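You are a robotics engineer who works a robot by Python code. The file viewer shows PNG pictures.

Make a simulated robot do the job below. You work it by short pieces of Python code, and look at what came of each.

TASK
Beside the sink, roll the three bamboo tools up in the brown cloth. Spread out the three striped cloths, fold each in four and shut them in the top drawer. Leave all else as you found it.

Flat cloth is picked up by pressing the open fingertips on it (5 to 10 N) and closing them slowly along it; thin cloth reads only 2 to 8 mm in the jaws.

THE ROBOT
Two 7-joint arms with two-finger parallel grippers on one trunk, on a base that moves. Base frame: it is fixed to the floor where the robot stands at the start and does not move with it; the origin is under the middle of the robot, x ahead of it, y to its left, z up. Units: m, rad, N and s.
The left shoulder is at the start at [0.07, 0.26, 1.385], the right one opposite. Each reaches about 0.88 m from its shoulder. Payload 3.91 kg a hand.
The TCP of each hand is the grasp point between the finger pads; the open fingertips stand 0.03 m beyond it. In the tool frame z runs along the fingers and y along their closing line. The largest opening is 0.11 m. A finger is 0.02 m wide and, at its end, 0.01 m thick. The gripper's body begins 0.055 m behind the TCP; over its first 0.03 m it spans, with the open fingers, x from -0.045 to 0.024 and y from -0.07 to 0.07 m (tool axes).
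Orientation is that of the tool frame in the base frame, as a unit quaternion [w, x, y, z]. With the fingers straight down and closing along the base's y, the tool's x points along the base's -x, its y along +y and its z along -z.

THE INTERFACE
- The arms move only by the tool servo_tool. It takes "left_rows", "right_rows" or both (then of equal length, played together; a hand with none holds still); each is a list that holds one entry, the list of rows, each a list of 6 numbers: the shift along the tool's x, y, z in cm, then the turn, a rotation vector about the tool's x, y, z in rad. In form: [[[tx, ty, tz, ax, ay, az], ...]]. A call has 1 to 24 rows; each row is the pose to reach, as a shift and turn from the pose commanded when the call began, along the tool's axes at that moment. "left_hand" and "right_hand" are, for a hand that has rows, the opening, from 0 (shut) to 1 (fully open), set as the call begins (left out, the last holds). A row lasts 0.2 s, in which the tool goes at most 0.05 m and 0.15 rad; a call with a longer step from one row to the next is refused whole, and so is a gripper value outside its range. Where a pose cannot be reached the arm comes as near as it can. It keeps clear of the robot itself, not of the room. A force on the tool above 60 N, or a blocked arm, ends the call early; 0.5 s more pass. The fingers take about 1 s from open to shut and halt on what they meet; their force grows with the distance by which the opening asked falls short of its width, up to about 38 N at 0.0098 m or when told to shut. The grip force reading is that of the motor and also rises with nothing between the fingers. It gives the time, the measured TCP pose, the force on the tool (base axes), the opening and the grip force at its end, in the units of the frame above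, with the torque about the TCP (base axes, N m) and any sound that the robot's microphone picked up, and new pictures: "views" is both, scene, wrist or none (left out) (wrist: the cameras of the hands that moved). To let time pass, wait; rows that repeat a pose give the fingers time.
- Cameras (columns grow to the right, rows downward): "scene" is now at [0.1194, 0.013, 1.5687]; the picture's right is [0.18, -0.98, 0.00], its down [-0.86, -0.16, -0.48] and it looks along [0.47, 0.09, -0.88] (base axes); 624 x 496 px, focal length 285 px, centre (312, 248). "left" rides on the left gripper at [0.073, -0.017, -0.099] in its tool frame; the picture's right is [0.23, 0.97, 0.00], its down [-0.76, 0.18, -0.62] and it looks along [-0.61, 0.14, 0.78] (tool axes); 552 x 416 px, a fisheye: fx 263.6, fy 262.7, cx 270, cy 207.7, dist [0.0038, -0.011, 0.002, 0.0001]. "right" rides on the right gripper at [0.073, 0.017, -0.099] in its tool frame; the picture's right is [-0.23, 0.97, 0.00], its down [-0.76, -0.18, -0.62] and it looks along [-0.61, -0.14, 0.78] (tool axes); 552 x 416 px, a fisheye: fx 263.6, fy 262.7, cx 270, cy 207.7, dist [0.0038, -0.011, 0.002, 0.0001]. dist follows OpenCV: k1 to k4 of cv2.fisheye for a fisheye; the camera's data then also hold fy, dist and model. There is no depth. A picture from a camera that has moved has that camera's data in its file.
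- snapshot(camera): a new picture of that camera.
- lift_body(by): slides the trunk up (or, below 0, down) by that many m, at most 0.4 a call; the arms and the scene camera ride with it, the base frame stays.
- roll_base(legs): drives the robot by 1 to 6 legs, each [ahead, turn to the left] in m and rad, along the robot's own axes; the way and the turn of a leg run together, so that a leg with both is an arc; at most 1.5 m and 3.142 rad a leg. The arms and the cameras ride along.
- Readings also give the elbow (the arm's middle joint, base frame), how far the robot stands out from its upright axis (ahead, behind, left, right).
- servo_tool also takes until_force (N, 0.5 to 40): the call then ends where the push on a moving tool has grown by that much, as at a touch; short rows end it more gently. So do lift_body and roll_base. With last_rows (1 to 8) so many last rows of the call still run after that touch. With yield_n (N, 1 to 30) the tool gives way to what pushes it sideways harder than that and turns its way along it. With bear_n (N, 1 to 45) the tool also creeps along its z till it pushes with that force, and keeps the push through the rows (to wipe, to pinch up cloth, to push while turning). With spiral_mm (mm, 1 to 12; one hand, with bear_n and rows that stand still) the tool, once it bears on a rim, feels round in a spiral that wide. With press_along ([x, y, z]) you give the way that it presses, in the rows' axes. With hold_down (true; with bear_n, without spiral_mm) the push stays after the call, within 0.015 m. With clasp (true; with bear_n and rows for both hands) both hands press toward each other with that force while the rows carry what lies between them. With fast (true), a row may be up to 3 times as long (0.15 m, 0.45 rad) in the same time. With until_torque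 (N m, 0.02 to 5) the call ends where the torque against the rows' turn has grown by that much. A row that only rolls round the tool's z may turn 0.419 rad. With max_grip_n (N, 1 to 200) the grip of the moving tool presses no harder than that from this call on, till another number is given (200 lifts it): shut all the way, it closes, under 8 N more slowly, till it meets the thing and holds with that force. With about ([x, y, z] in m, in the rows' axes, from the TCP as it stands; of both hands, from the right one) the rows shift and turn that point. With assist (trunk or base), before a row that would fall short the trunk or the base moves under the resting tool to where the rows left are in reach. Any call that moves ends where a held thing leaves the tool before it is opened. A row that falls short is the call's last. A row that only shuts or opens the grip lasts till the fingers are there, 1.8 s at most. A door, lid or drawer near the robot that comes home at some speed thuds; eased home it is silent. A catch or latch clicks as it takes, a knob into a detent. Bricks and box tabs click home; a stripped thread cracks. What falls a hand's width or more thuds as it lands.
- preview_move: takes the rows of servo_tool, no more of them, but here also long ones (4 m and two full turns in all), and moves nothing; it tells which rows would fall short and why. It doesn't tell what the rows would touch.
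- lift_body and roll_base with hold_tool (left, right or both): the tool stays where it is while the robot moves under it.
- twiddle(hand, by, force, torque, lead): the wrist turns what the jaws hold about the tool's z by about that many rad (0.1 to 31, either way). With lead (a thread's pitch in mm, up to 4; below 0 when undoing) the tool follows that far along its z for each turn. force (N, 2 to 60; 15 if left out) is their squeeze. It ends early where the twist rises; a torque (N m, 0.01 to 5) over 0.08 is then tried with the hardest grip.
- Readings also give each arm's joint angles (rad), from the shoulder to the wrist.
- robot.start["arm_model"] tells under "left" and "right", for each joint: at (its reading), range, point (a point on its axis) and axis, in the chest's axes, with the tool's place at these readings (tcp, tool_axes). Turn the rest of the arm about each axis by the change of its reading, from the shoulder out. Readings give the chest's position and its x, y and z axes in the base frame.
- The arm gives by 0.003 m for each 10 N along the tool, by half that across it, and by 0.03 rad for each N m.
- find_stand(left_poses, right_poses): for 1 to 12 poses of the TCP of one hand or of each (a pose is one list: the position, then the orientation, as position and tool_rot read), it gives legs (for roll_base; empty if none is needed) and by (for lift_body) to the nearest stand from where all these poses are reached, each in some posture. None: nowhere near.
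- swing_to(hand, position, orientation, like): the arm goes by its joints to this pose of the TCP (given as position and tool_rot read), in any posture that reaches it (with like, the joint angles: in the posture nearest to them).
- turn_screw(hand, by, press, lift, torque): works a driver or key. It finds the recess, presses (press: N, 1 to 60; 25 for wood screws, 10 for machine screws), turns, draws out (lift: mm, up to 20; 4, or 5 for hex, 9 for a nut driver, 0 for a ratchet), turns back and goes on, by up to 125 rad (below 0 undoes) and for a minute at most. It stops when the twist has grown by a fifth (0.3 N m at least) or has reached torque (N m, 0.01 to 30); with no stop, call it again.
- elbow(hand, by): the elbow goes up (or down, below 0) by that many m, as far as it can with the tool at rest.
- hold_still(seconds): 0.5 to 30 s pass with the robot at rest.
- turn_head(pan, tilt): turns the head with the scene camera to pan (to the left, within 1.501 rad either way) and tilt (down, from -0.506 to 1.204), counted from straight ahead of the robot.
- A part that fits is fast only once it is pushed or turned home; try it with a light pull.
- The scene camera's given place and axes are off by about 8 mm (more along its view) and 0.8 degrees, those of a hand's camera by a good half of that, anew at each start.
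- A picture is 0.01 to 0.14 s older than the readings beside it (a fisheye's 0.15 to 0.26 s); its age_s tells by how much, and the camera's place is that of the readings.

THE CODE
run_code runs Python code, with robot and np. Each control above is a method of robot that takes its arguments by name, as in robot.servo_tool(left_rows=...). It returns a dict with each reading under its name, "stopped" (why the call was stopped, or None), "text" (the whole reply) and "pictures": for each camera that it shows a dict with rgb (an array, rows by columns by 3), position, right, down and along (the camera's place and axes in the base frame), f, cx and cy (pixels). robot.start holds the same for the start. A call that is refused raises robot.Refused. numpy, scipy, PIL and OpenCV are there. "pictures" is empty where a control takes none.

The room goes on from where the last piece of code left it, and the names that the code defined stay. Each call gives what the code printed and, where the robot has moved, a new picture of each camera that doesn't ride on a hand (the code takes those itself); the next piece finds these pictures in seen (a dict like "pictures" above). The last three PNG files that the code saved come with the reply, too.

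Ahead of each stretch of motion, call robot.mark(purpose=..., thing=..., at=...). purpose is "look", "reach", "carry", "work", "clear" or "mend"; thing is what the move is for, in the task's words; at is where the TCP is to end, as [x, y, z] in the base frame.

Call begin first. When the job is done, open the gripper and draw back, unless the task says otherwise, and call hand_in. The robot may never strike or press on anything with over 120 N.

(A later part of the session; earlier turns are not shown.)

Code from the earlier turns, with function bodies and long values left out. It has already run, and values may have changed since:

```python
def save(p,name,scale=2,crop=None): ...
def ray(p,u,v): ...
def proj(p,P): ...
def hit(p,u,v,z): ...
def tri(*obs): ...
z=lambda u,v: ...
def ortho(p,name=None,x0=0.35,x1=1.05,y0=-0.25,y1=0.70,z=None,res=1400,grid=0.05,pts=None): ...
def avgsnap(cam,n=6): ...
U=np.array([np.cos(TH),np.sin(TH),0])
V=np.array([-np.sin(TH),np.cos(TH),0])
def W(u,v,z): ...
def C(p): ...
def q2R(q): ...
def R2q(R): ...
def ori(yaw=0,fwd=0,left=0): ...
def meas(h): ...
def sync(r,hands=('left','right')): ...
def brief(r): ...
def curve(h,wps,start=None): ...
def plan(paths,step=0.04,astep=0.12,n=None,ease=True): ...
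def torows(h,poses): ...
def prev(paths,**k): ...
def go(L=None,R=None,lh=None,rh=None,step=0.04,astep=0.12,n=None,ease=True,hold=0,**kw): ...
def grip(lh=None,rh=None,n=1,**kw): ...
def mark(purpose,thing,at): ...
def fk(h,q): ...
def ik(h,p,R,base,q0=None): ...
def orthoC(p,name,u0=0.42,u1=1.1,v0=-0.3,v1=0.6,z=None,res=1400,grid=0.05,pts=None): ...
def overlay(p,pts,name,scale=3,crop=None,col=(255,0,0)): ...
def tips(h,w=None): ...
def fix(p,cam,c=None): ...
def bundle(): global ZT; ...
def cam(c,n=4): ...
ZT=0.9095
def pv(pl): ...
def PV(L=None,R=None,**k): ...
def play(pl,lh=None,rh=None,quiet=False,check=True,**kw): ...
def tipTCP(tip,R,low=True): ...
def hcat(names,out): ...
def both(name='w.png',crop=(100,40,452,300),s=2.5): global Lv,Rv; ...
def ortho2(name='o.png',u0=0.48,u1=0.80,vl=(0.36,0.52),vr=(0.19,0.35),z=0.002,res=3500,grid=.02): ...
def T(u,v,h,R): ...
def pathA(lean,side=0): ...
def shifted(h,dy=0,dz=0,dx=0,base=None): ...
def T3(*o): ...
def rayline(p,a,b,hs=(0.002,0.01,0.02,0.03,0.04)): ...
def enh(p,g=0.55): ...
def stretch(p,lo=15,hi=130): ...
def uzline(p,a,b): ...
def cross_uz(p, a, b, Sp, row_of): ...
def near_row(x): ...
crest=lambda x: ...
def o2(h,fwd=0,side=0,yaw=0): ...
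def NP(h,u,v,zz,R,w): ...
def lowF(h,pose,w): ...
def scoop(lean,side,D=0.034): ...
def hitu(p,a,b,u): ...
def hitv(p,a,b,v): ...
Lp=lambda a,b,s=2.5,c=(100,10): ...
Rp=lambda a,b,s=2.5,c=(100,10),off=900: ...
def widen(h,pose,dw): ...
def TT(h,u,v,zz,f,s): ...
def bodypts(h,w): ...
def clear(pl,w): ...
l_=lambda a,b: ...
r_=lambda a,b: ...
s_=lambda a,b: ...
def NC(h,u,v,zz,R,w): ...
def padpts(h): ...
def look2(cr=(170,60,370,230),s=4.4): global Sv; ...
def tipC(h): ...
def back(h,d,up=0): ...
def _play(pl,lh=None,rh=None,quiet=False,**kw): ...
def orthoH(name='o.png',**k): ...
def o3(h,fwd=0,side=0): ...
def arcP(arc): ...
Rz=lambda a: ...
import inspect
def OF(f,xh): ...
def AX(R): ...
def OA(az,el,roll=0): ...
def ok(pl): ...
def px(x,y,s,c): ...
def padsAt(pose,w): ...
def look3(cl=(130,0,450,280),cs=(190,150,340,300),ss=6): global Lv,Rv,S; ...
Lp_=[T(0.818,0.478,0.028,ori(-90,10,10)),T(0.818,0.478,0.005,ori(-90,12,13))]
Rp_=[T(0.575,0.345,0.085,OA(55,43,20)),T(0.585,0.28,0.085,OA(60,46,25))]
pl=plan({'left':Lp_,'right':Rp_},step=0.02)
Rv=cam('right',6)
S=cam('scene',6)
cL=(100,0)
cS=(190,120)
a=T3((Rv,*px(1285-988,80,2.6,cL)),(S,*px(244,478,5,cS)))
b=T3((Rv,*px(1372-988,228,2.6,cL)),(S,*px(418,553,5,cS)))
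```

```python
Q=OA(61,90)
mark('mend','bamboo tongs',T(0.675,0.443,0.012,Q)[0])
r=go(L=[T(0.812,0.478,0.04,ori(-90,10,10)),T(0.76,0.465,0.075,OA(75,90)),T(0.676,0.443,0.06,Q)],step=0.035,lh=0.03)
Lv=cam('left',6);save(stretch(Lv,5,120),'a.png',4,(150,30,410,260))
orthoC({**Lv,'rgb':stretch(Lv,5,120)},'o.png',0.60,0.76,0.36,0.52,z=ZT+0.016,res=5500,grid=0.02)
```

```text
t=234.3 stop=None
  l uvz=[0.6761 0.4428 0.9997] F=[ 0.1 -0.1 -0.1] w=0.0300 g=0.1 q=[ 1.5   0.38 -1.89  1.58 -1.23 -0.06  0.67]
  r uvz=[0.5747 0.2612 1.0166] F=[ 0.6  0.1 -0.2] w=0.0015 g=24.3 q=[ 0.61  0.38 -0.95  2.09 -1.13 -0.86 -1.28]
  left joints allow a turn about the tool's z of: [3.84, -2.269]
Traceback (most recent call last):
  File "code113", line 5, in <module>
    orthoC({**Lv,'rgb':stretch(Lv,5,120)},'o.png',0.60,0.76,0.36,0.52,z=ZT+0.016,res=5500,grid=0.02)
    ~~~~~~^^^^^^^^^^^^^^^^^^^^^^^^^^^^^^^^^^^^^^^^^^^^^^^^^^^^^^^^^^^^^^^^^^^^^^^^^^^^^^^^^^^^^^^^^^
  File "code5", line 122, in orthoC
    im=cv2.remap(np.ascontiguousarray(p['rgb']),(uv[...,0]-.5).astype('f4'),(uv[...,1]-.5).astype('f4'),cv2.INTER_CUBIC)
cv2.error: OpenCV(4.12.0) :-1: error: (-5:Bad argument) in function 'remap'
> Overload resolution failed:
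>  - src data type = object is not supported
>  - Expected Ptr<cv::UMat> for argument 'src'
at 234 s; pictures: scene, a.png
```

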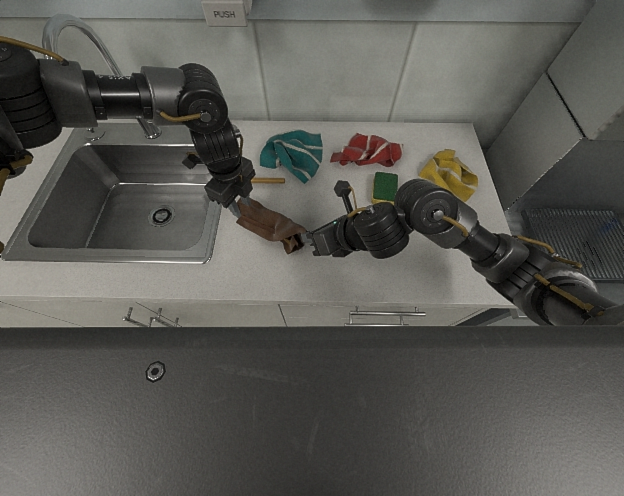

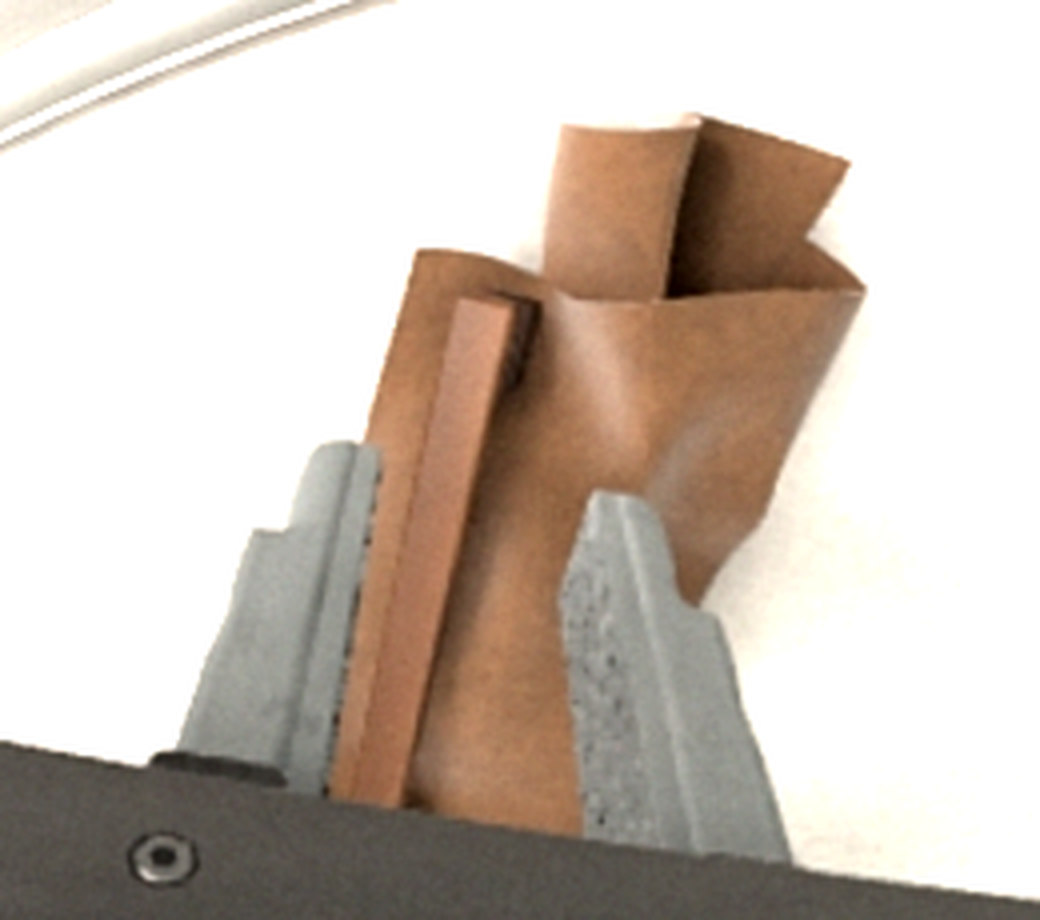

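```python
cL=(150,30);cR=(190,0)
p1=T3((Lv,*px(458,298,4,cL)),(Rv,*px(128,205,6,cR)));p2=T3((Lv,*px(512,302,4,cL)),(Rv,*px(150,172,6,cR)))
print(p1,p2)
def line3(views):
    """views: [(p,(x1,y1),(x2,y2)),..] -> point & dir in uvz (z rel. counter)"""
    N=[];d=[]
    for p,a,b in views:
        ra=hit(p,*a,0.5)-np.array(p['position']);rb=hit(p,*b,0.5)-np.array(p['position'])
        n=np.cross(ra,rb);n/=np.linalg.norm(n);N.append(n);d.append(n@np.array(p['position']))
    N=np.array(N);dd=np.linalg.svd(N)[2][-1];X=np.linalg.lstsq(np.r_[N,[dd]],np.r_[d,0],rcond=None)[0]
    return C(X)-[0,0,ZT],np.array([dd@U,dd@V,dd[2]])
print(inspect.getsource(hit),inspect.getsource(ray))
```

```text
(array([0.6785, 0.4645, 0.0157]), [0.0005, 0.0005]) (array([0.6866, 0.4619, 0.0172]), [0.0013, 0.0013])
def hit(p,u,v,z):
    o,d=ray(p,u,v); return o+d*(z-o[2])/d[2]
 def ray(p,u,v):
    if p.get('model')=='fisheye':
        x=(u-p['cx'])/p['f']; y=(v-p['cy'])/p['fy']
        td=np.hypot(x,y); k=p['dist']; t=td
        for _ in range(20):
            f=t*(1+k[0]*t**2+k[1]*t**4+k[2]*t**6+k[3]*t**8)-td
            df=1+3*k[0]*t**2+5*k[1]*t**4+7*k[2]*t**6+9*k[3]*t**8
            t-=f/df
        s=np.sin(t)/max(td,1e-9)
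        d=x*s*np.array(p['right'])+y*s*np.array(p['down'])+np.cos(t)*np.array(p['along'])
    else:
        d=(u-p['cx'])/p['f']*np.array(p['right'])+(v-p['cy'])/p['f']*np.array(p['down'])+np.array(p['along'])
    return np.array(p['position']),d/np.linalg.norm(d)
at 234 s; pictures: none, as the robot has not moved
```

```python
g=np.array([0.6715,0.4432,0.0135])
r=go(L=[T(g[0],g[1],0.035,Q),T(*g,Q)],lh=0.02,step=0.012)
Lv=cam('left',2);save(stretch(Lv,5,130),'a.png',3,(150,30,410,260))
r=grip(lh=0.0,n=1,check=False)
Lv=cam('left',2);save(stretch(Lv,5,130),'b.png',3,(150,30,410,260));hcat(['a.png','b.png'],'w.png')
Rv=cam('right',2);save(stretch(Rv,5,130),'b.png',5,(170,0,350,180))
```

```text
t=235.7 stop=None
  l uvz=[0.6715 0.4431 0.954 ] F=[0.2 0.2 0.5] w=0.0198 g=0.1 q=[ 1.42  0.36 -1.92  1.51 -1.16 -0.12  0.62]
  r uvz=[0.5746 0.2609 1.0167] F=[ 0.5  0.2 -0.3] w=0.0015 g=24.5 q=[ 0.61  0.38 -0.95  2.09 -1.13 -0.86 -1.28]
  left joints allow a turn about the tool's z of: [3.84, -2.443]
t=236.9 stop=None
  l uvz=[0.6715 0.4426 0.9535] F=[-0.  -0.1  0.5] w=0.0118 g=23.0 q=[ 1.42  0.36 -1.92  1.51 -1.16 -0.12  0.62]
  r uvz=[0.5746 0.2609 1.0166] F=[ 0.5  0.1 -0.3] w=0.0015 g=24.9 q=[ 0.61  0.38 -0.95  2.09 -1.13 -0.86 -1.28]
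  left joints allow a turn about the tool's z of: [3.84, -2.443]
at 237 s; pictures: scene, w.png, b.png
```

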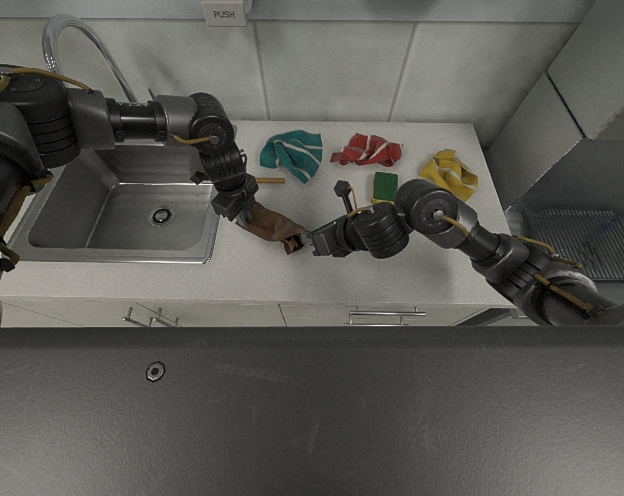

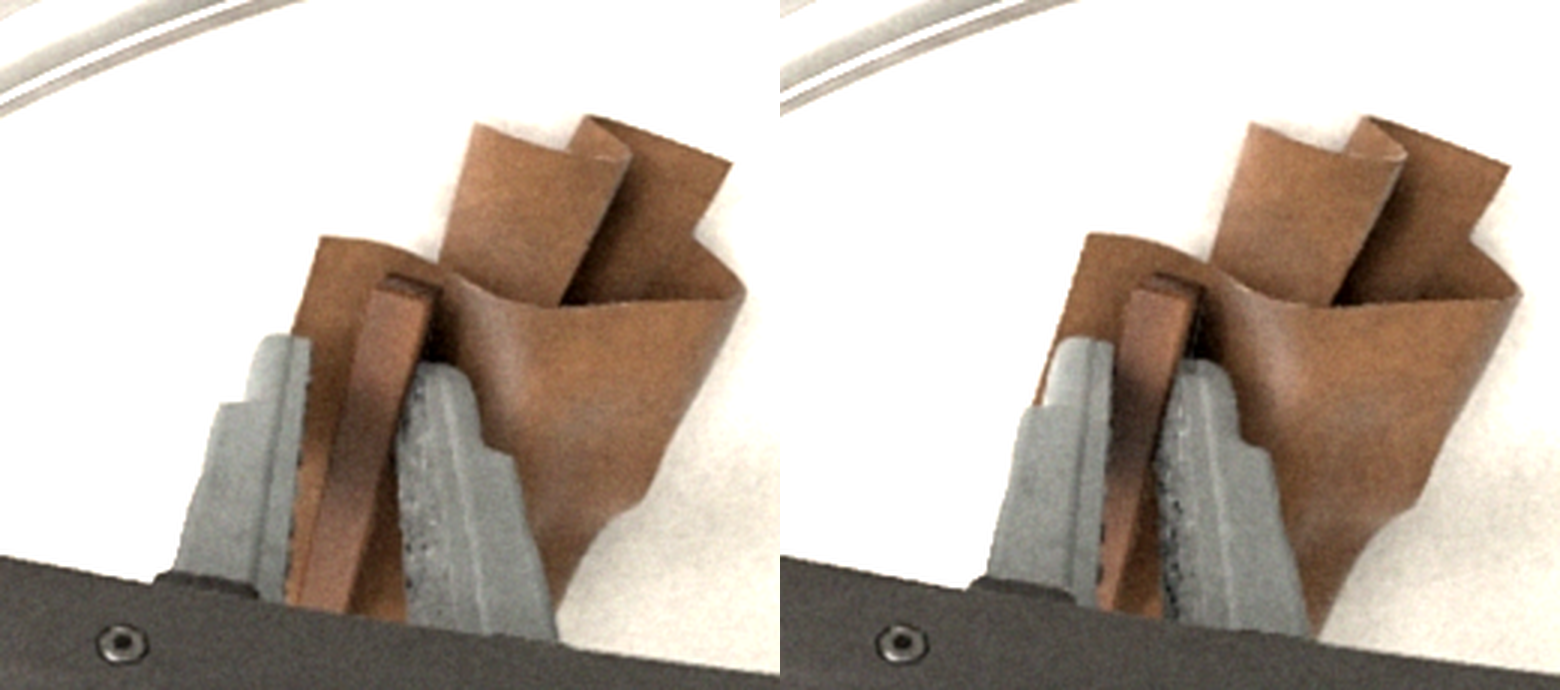

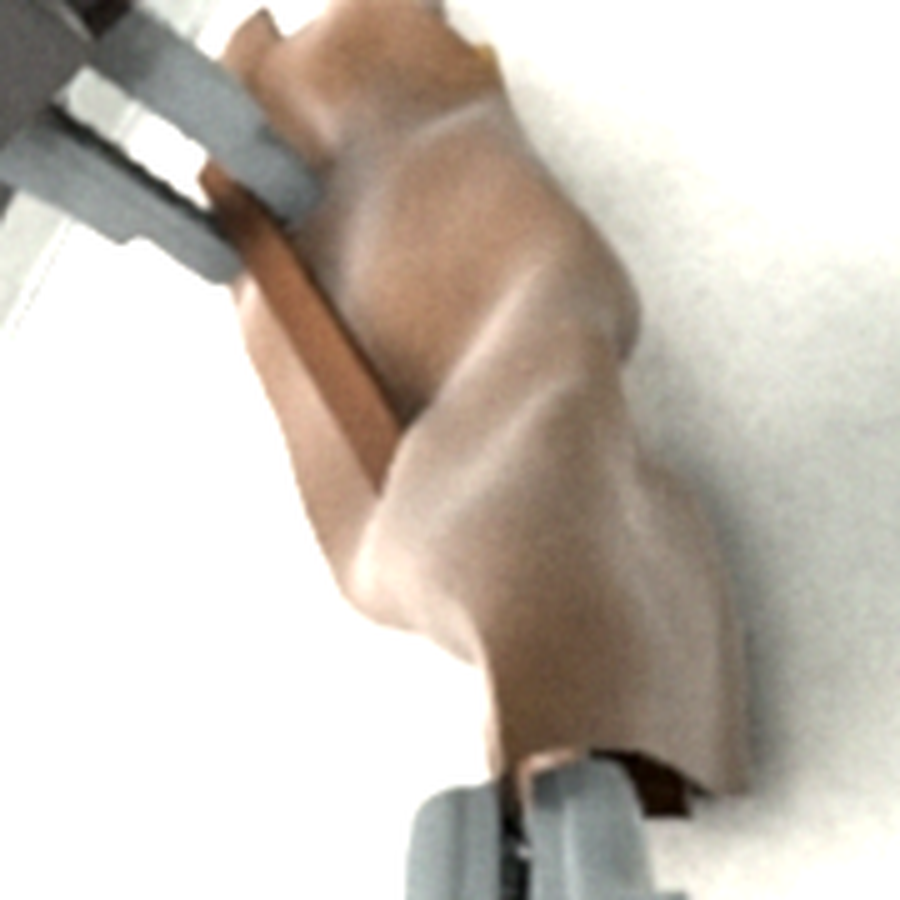

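```python
d=np.array([np.cos(np.radians(61)),np.sin(np.radians(61)),0])
gl=g+0.045*d+[0,0,0.012]; gr=np.array([0.585,0.28,0.085])-0.04*d-[0,0,0.01]
r=go(L=[T(*gl,Q)],R=[T(*gr,OA(60,46,25))],step=0.01,until_force=5)
look3(cl=(100,0,480,300),cs=(190,120,360,300),ss=5)
```

```text
t=238.7 stop=stopped in row 4 (right hand): the force on the tool changed by as much as was asked; the commanded pose now lies on the row's line, as far along as the tool got
  l uvz=[0.6813 0.4592 0.9593] F=[ 0.2  0.1 -0.1] w=0.0118 g=24.0 q=[ 1.43  0.39 -1.92  1.48 -1.17 -0.09  0.57]
  r uvz=[0.5664 0.2471 1.0117] F=[ 0.7  0.2 -0.4] w=0.0015 g=23.8 q=[ 0.58  0.42 -0.94  2.13 -1.11 -0.86 -1.31]
  left joints allow a turn about the tool's z of: [3.84, -2.443]
  right joints allow a turn about the tool's z of: [4.363, -1.745]
  stopped in row 4 (right hand): the force on the tool changed by as much as was asked; the commanded pose now lies on the row's line, as far along as the tool got
at 239 s; pictures: scene, w.png, s.png
```

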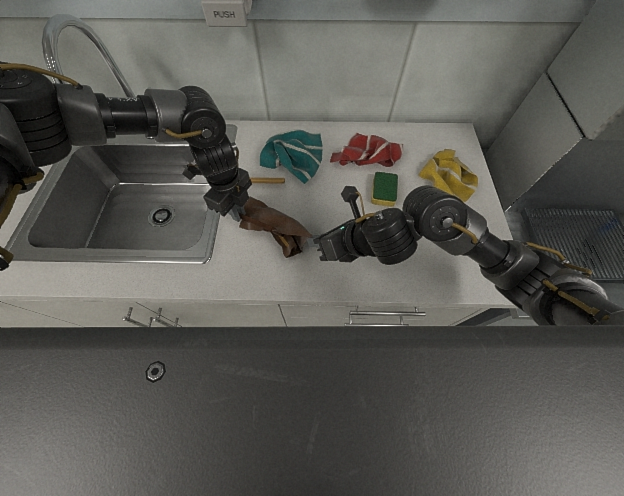

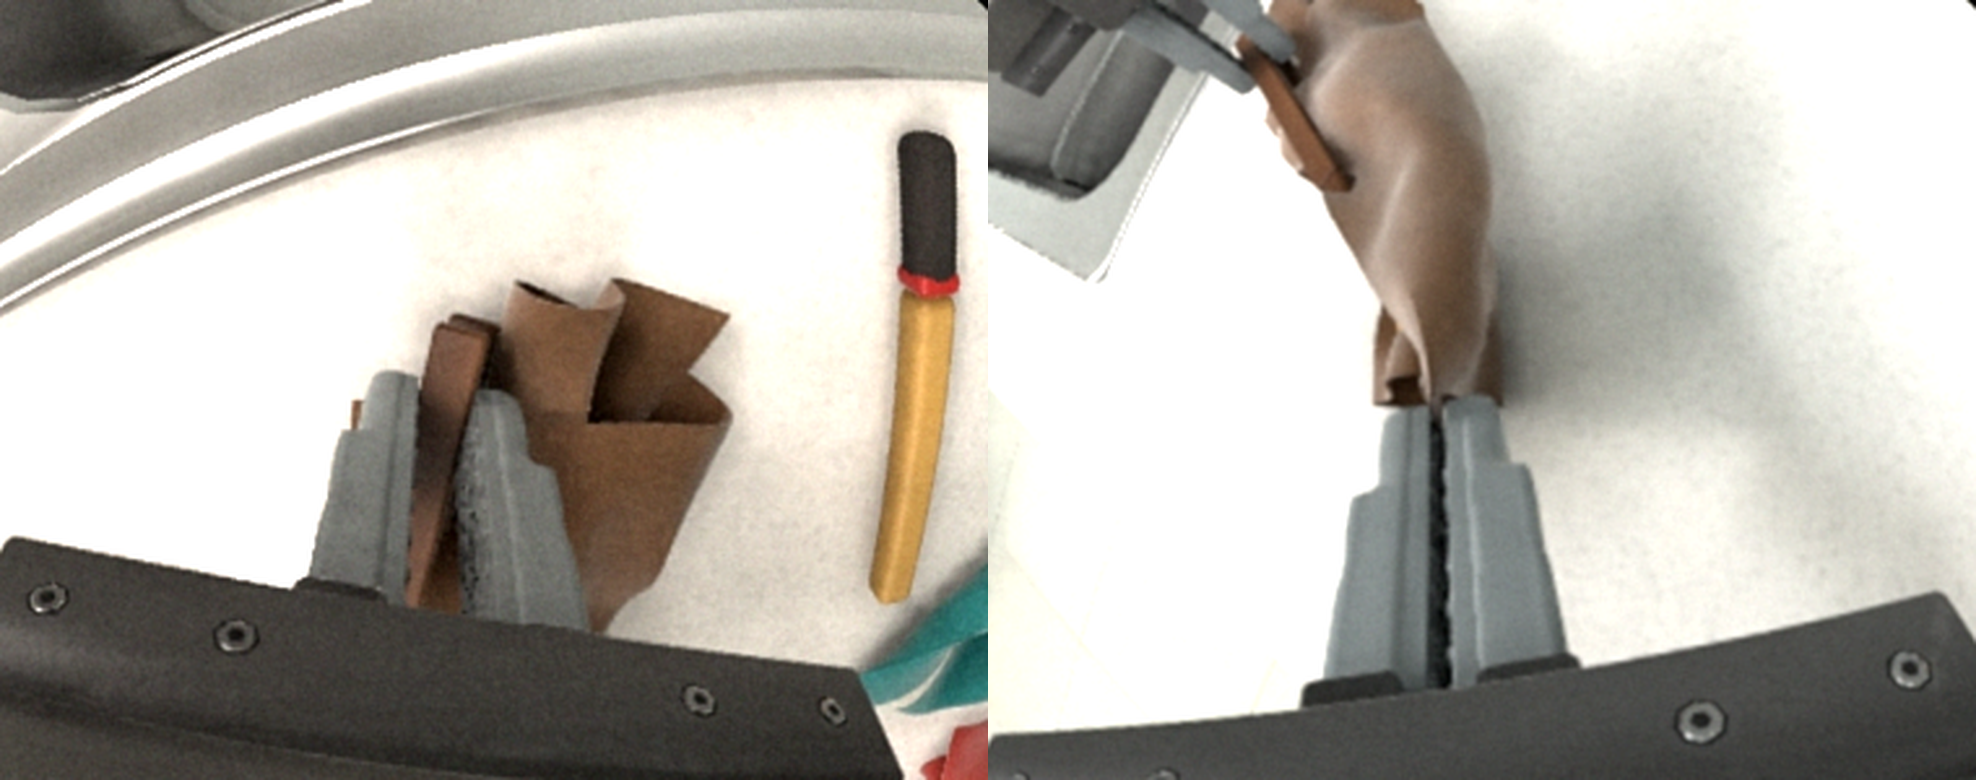

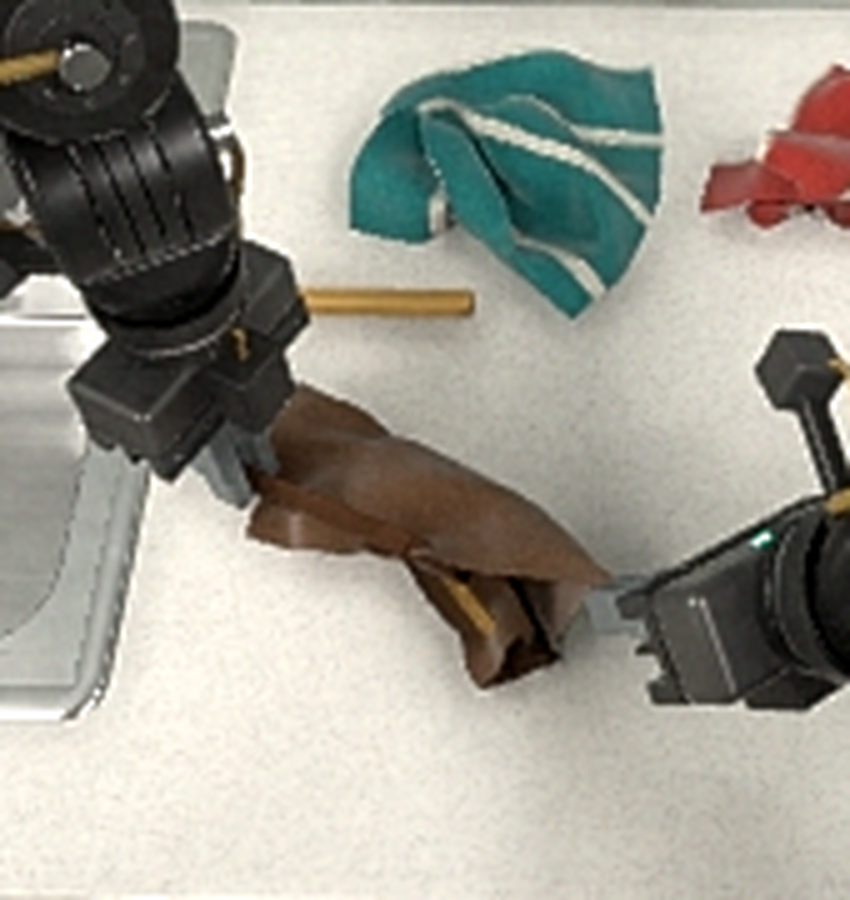

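```python
gl=tipC('left')+0.025*d+[0,0,0.015]; gr=tipC('right')-0.03*d+[0.008,-0.005,0.0]
r=go(L=[T(*gl,Q)],R=[T(*gr,OA(60,46,25))],step=0.01,until_force=8)
look3(cl=(100,0,480,300),cs=(190,120,360,300),ss=5)
```

```text
t=240.6 stop=None
  l uvz=[0.6923 0.4808 0.9744] F=[-0.3 -1.  -0.1] w=0.0118 g=23.9 q=[ 1.46  0.43 -1.92  1.47 -1.18 -0.06  0.52]
  r uvz=[0.5597 0.2154 1.0124] F=[ 1.1  1.4 -0.6] w=0.0015 g=25.0 q=[ 0.55  0.51 -0.91  2.19 -1.1  -0.82 -1.32]
  left joints allow a turn about the tool's z of: [3.665, -2.618]
  right joints allow a turn about the tool's z of: [4.363, -1.745]
at 241 s; pictures: scene, w.png, s.png
```

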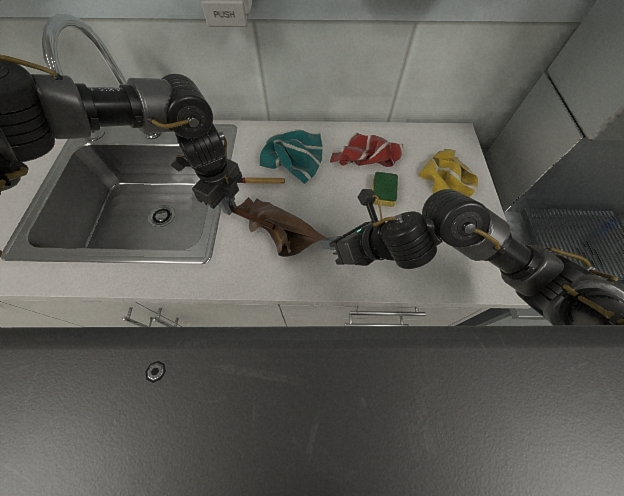

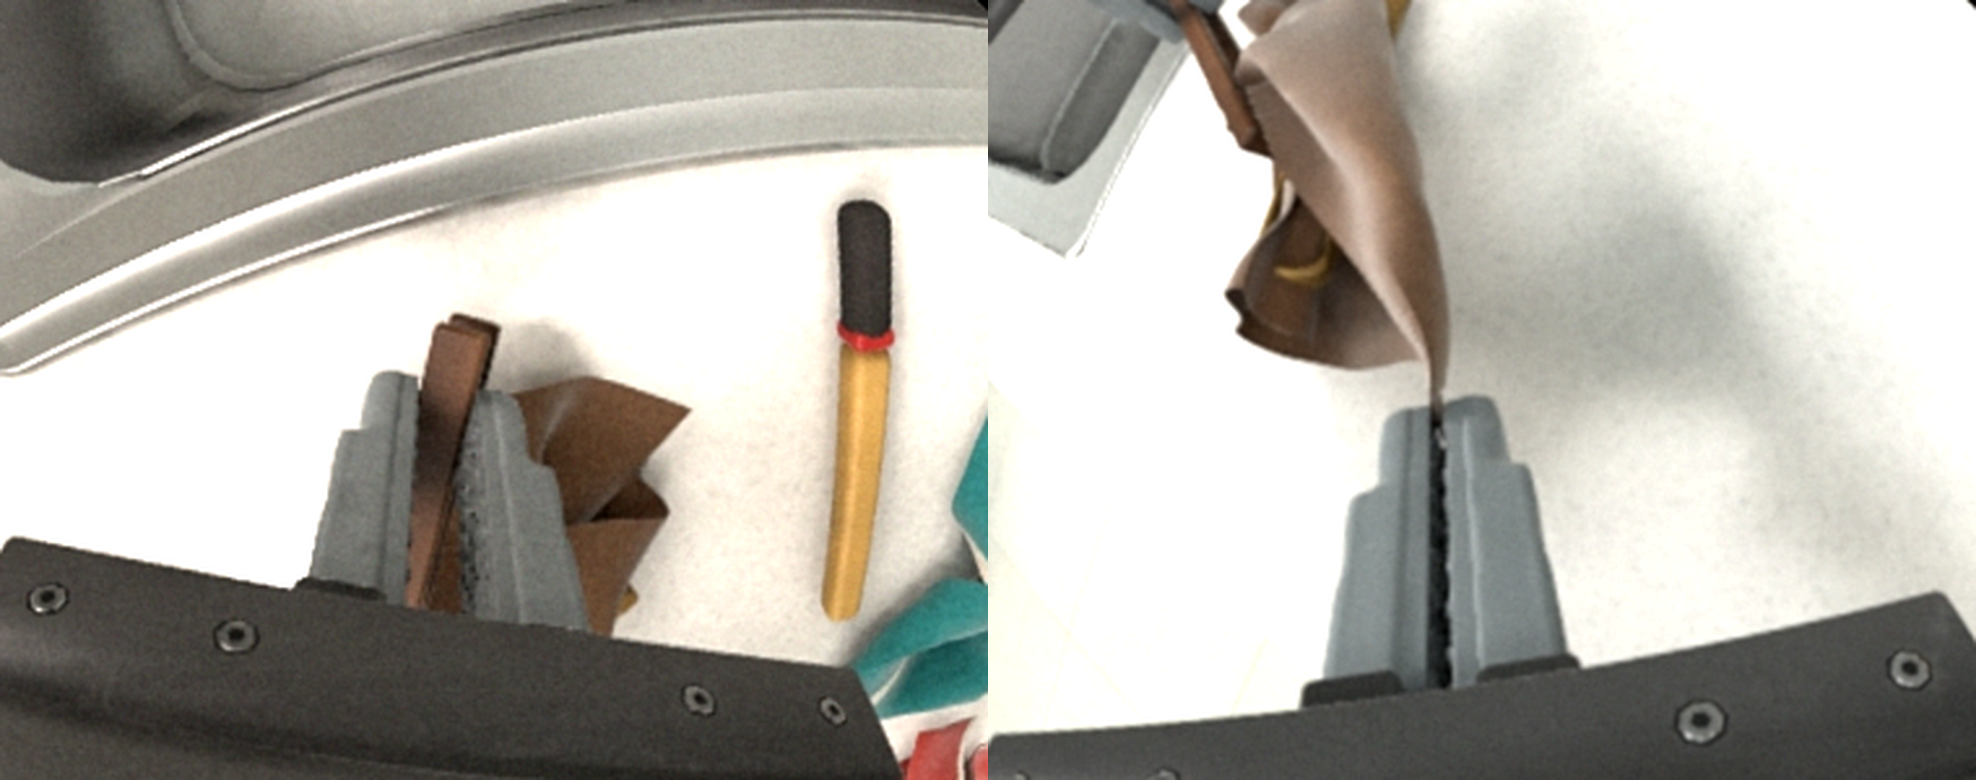

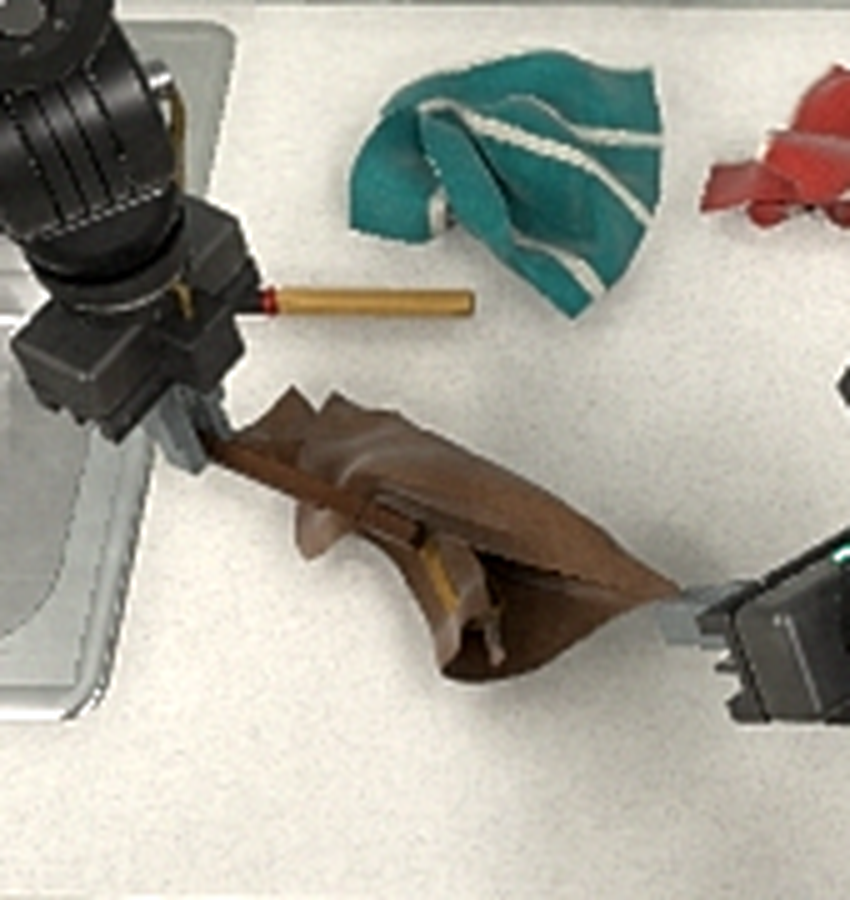

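```python
gl=tipC('left')+[-0.004,0.004,0.008]
r=go(L=[T(*gl,OA(52,90))],R=[T(0.66,0.235,0.085,OA(70,48,25))],step=0.015,until_force=8)
look3(cl=(100,0,480,300),cs=(190,120,360,300),ss=5)
```

```text
t=245.6 stop=None
  l uvz=[0.6891 0.4848 0.9819] F=[ 0.1 -0.  -0.2] w=0.0118 g=23.8 q=[ 1.48  0.44 -1.93  1.52 -1.17 -0.06  0.39]
  r uvz=[0.6533 0.216  1.0175] F=[ 0.5  0.5 -0.2] w=0.0015 g=24.5 q=[ 0.74  0.46 -0.88  1.83 -1.15 -0.49 -1.56]
  left joints allow a turn about the tool's z of: [3.665, -2.618]
  right joints allow a turn about the tool's z of: [4.538, -1.571]
at 246 s; pictures: scene, w.png, s.png
```

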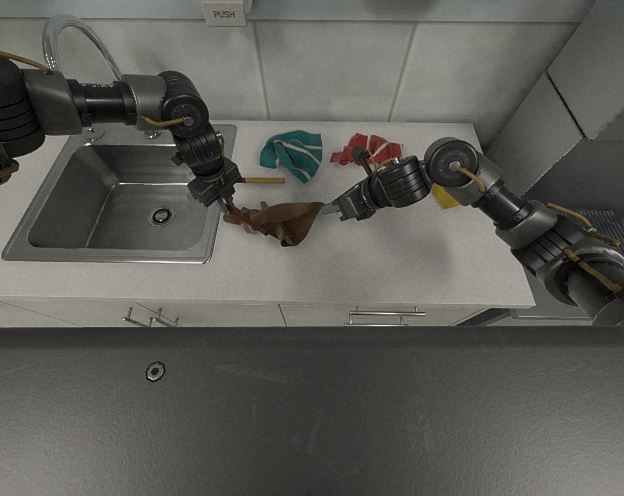

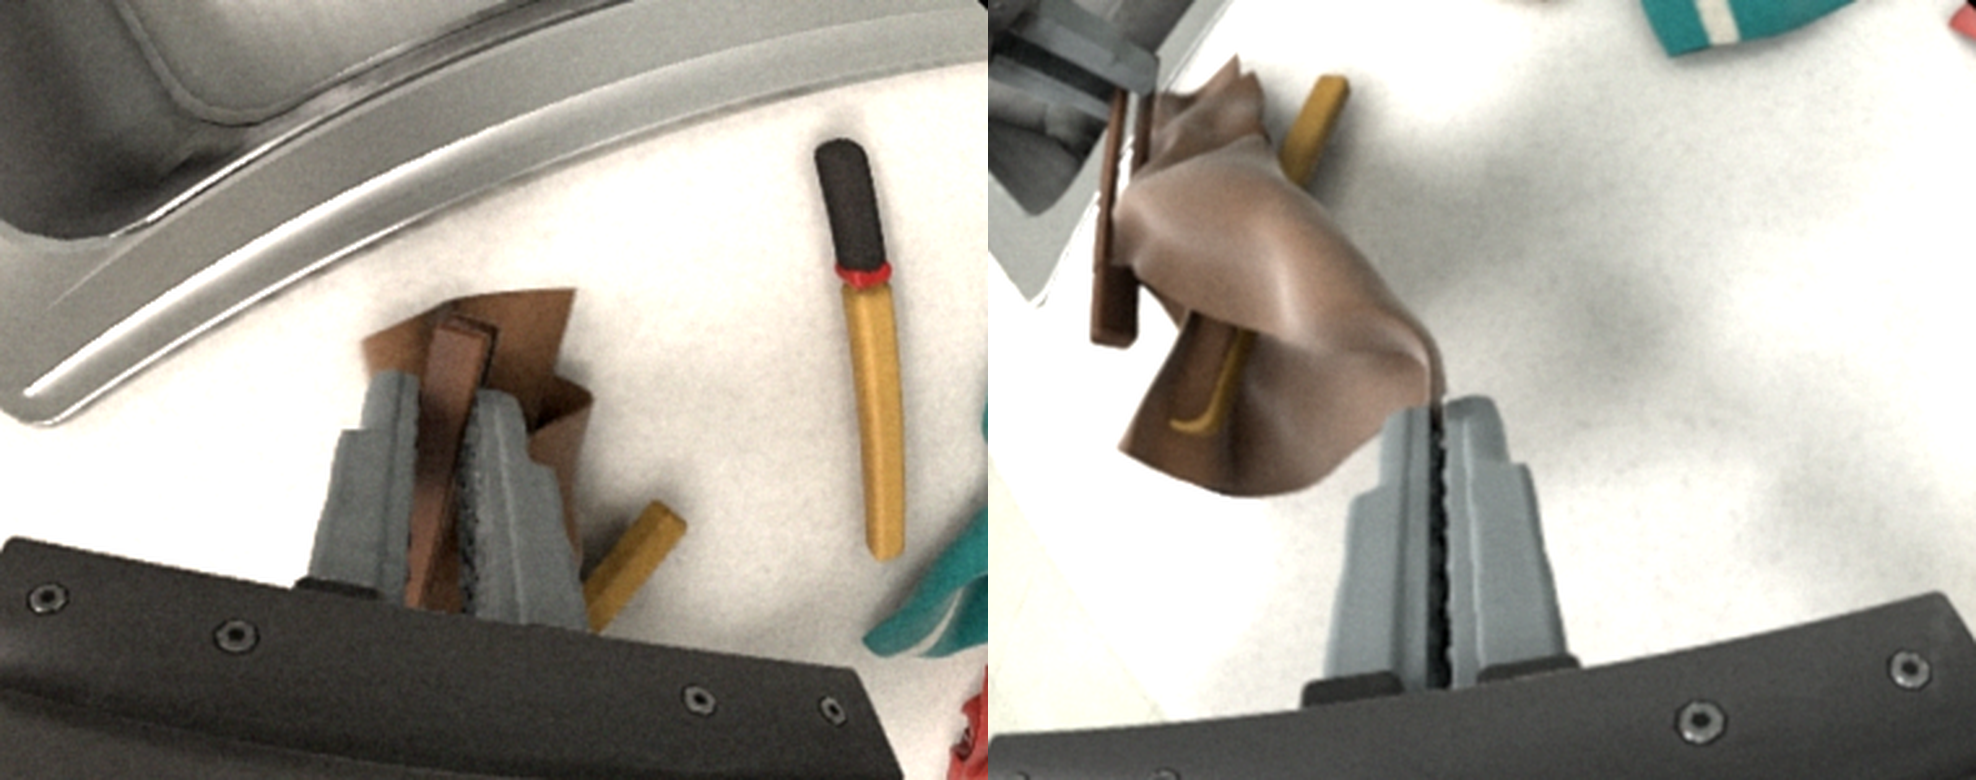

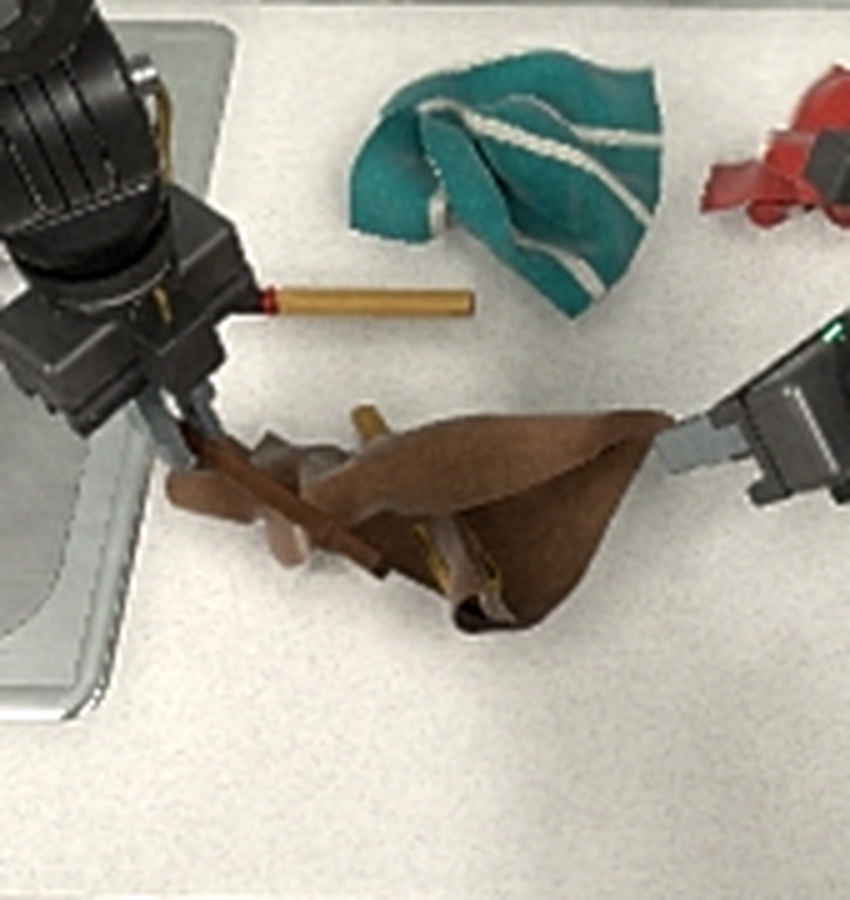

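```python
gl=tipC('left')+[-0.002,0.004,0.012]
r=go(L=[T(*gl,OA(50,90))],R=[T(0.675,0.175,0.085,OA(75,48,25))],step=0.012,until_force=8)
look3(cl=(100,0,480,300),cs=(190,120,380,300),ss=5)
```

```text
t=253.4 stop=None
  l uvz=[0.687  0.4894 0.9944] F=[ 0.2 -0.6 -0.1] w=0.0118 g=23.6 q=[ 1.51  0.46 -1.93  1.55 -1.19 -0.05  0.36]
  r uvz=[0.6696 0.1555 1.0174] F=[ 0.3  0.6 -0.3] w=0.0015 g=24.4 q=[ 0.76  0.58 -0.84  1.77 -1.17 -0.3  -1.71]
  left joints allow a turn about the tool's z of: [3.491, -2.618]
  right joints allow a turn about the tool's z of: [4.712, -1.396]
at 254 s; pictures: scene, w.png, s.png
```

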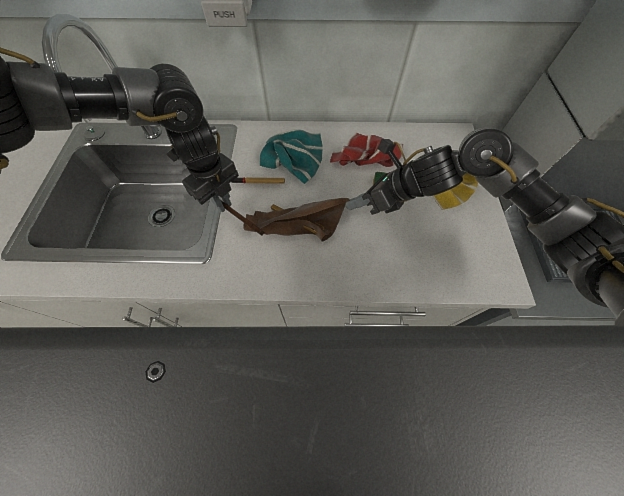

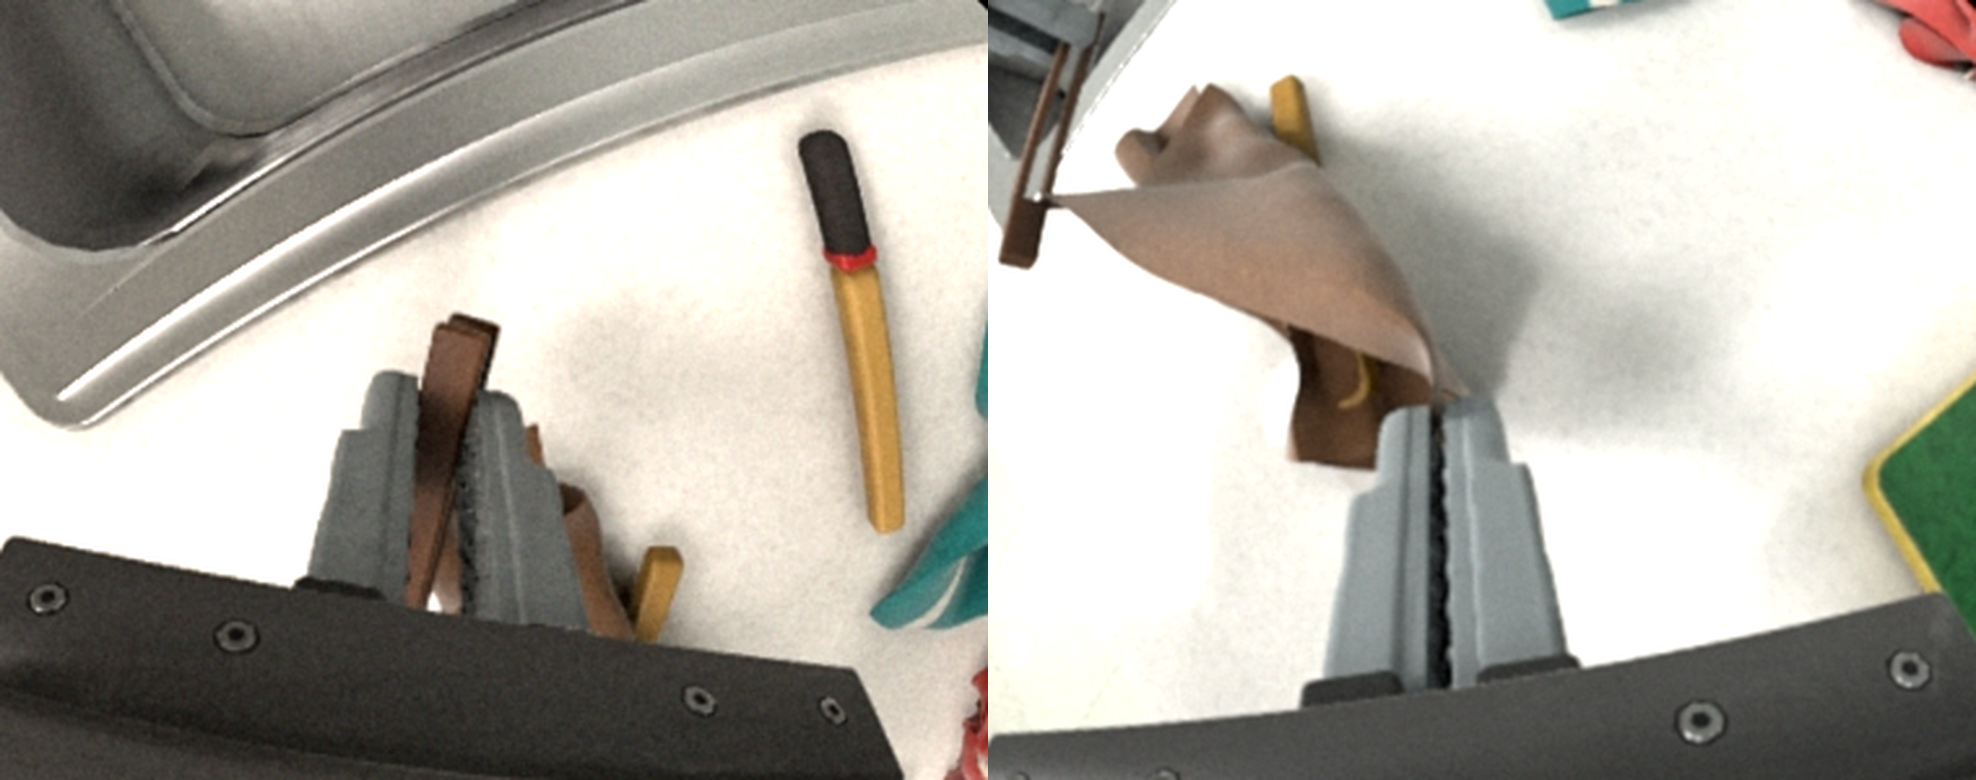

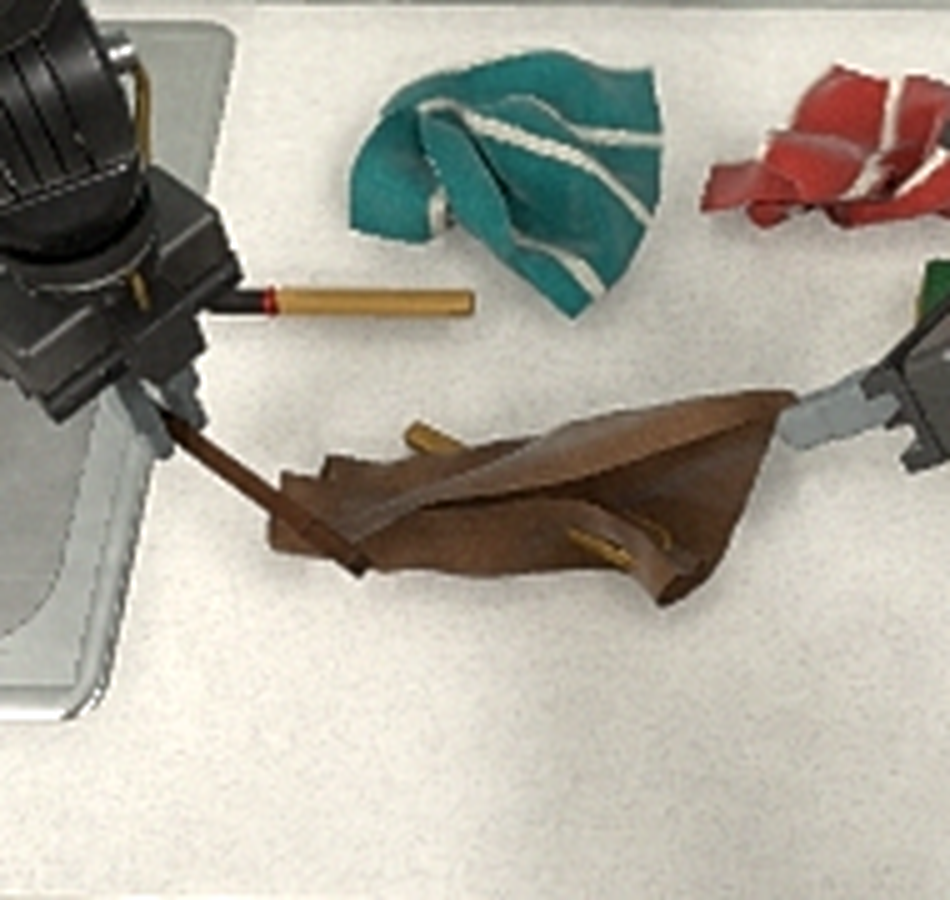

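```python
gl=tipC('left')+[0.002,0.008,0.004]
r=go(L=[T(*gl,OA(47,90))],R=[T(0.677,0.160,0.085,OA(75,48,25))],step=0.008,until_force=8)
look3(cl=(100,0,480,300),cs=(190,120,380,300),ss=5)
```

```text
t=256.2 stop=None
  l uvz=[0.689  0.4969 0.9981] F=[ 0.1 -0.1 -0.2] w=0.0118 g=23.0 q=[ 1.52  0.48 -1.93  1.55 -1.18 -0.04  0.3 ]
  r uvz=[0.672  0.1402 1.0174] F=[ 0.4  0.  -0.2] w=0.0015 g=24.5 q=[ 0.76  0.61 -0.83  1.76 -1.17 -0.26 -1.73]
  left joints allow a turn about the tool's z of: [3.491, -2.793]
  right joints allow a turn about the tool's z of: [4.712, -1.396]
at 256 s; pictures: scene, w.png, s.png
```

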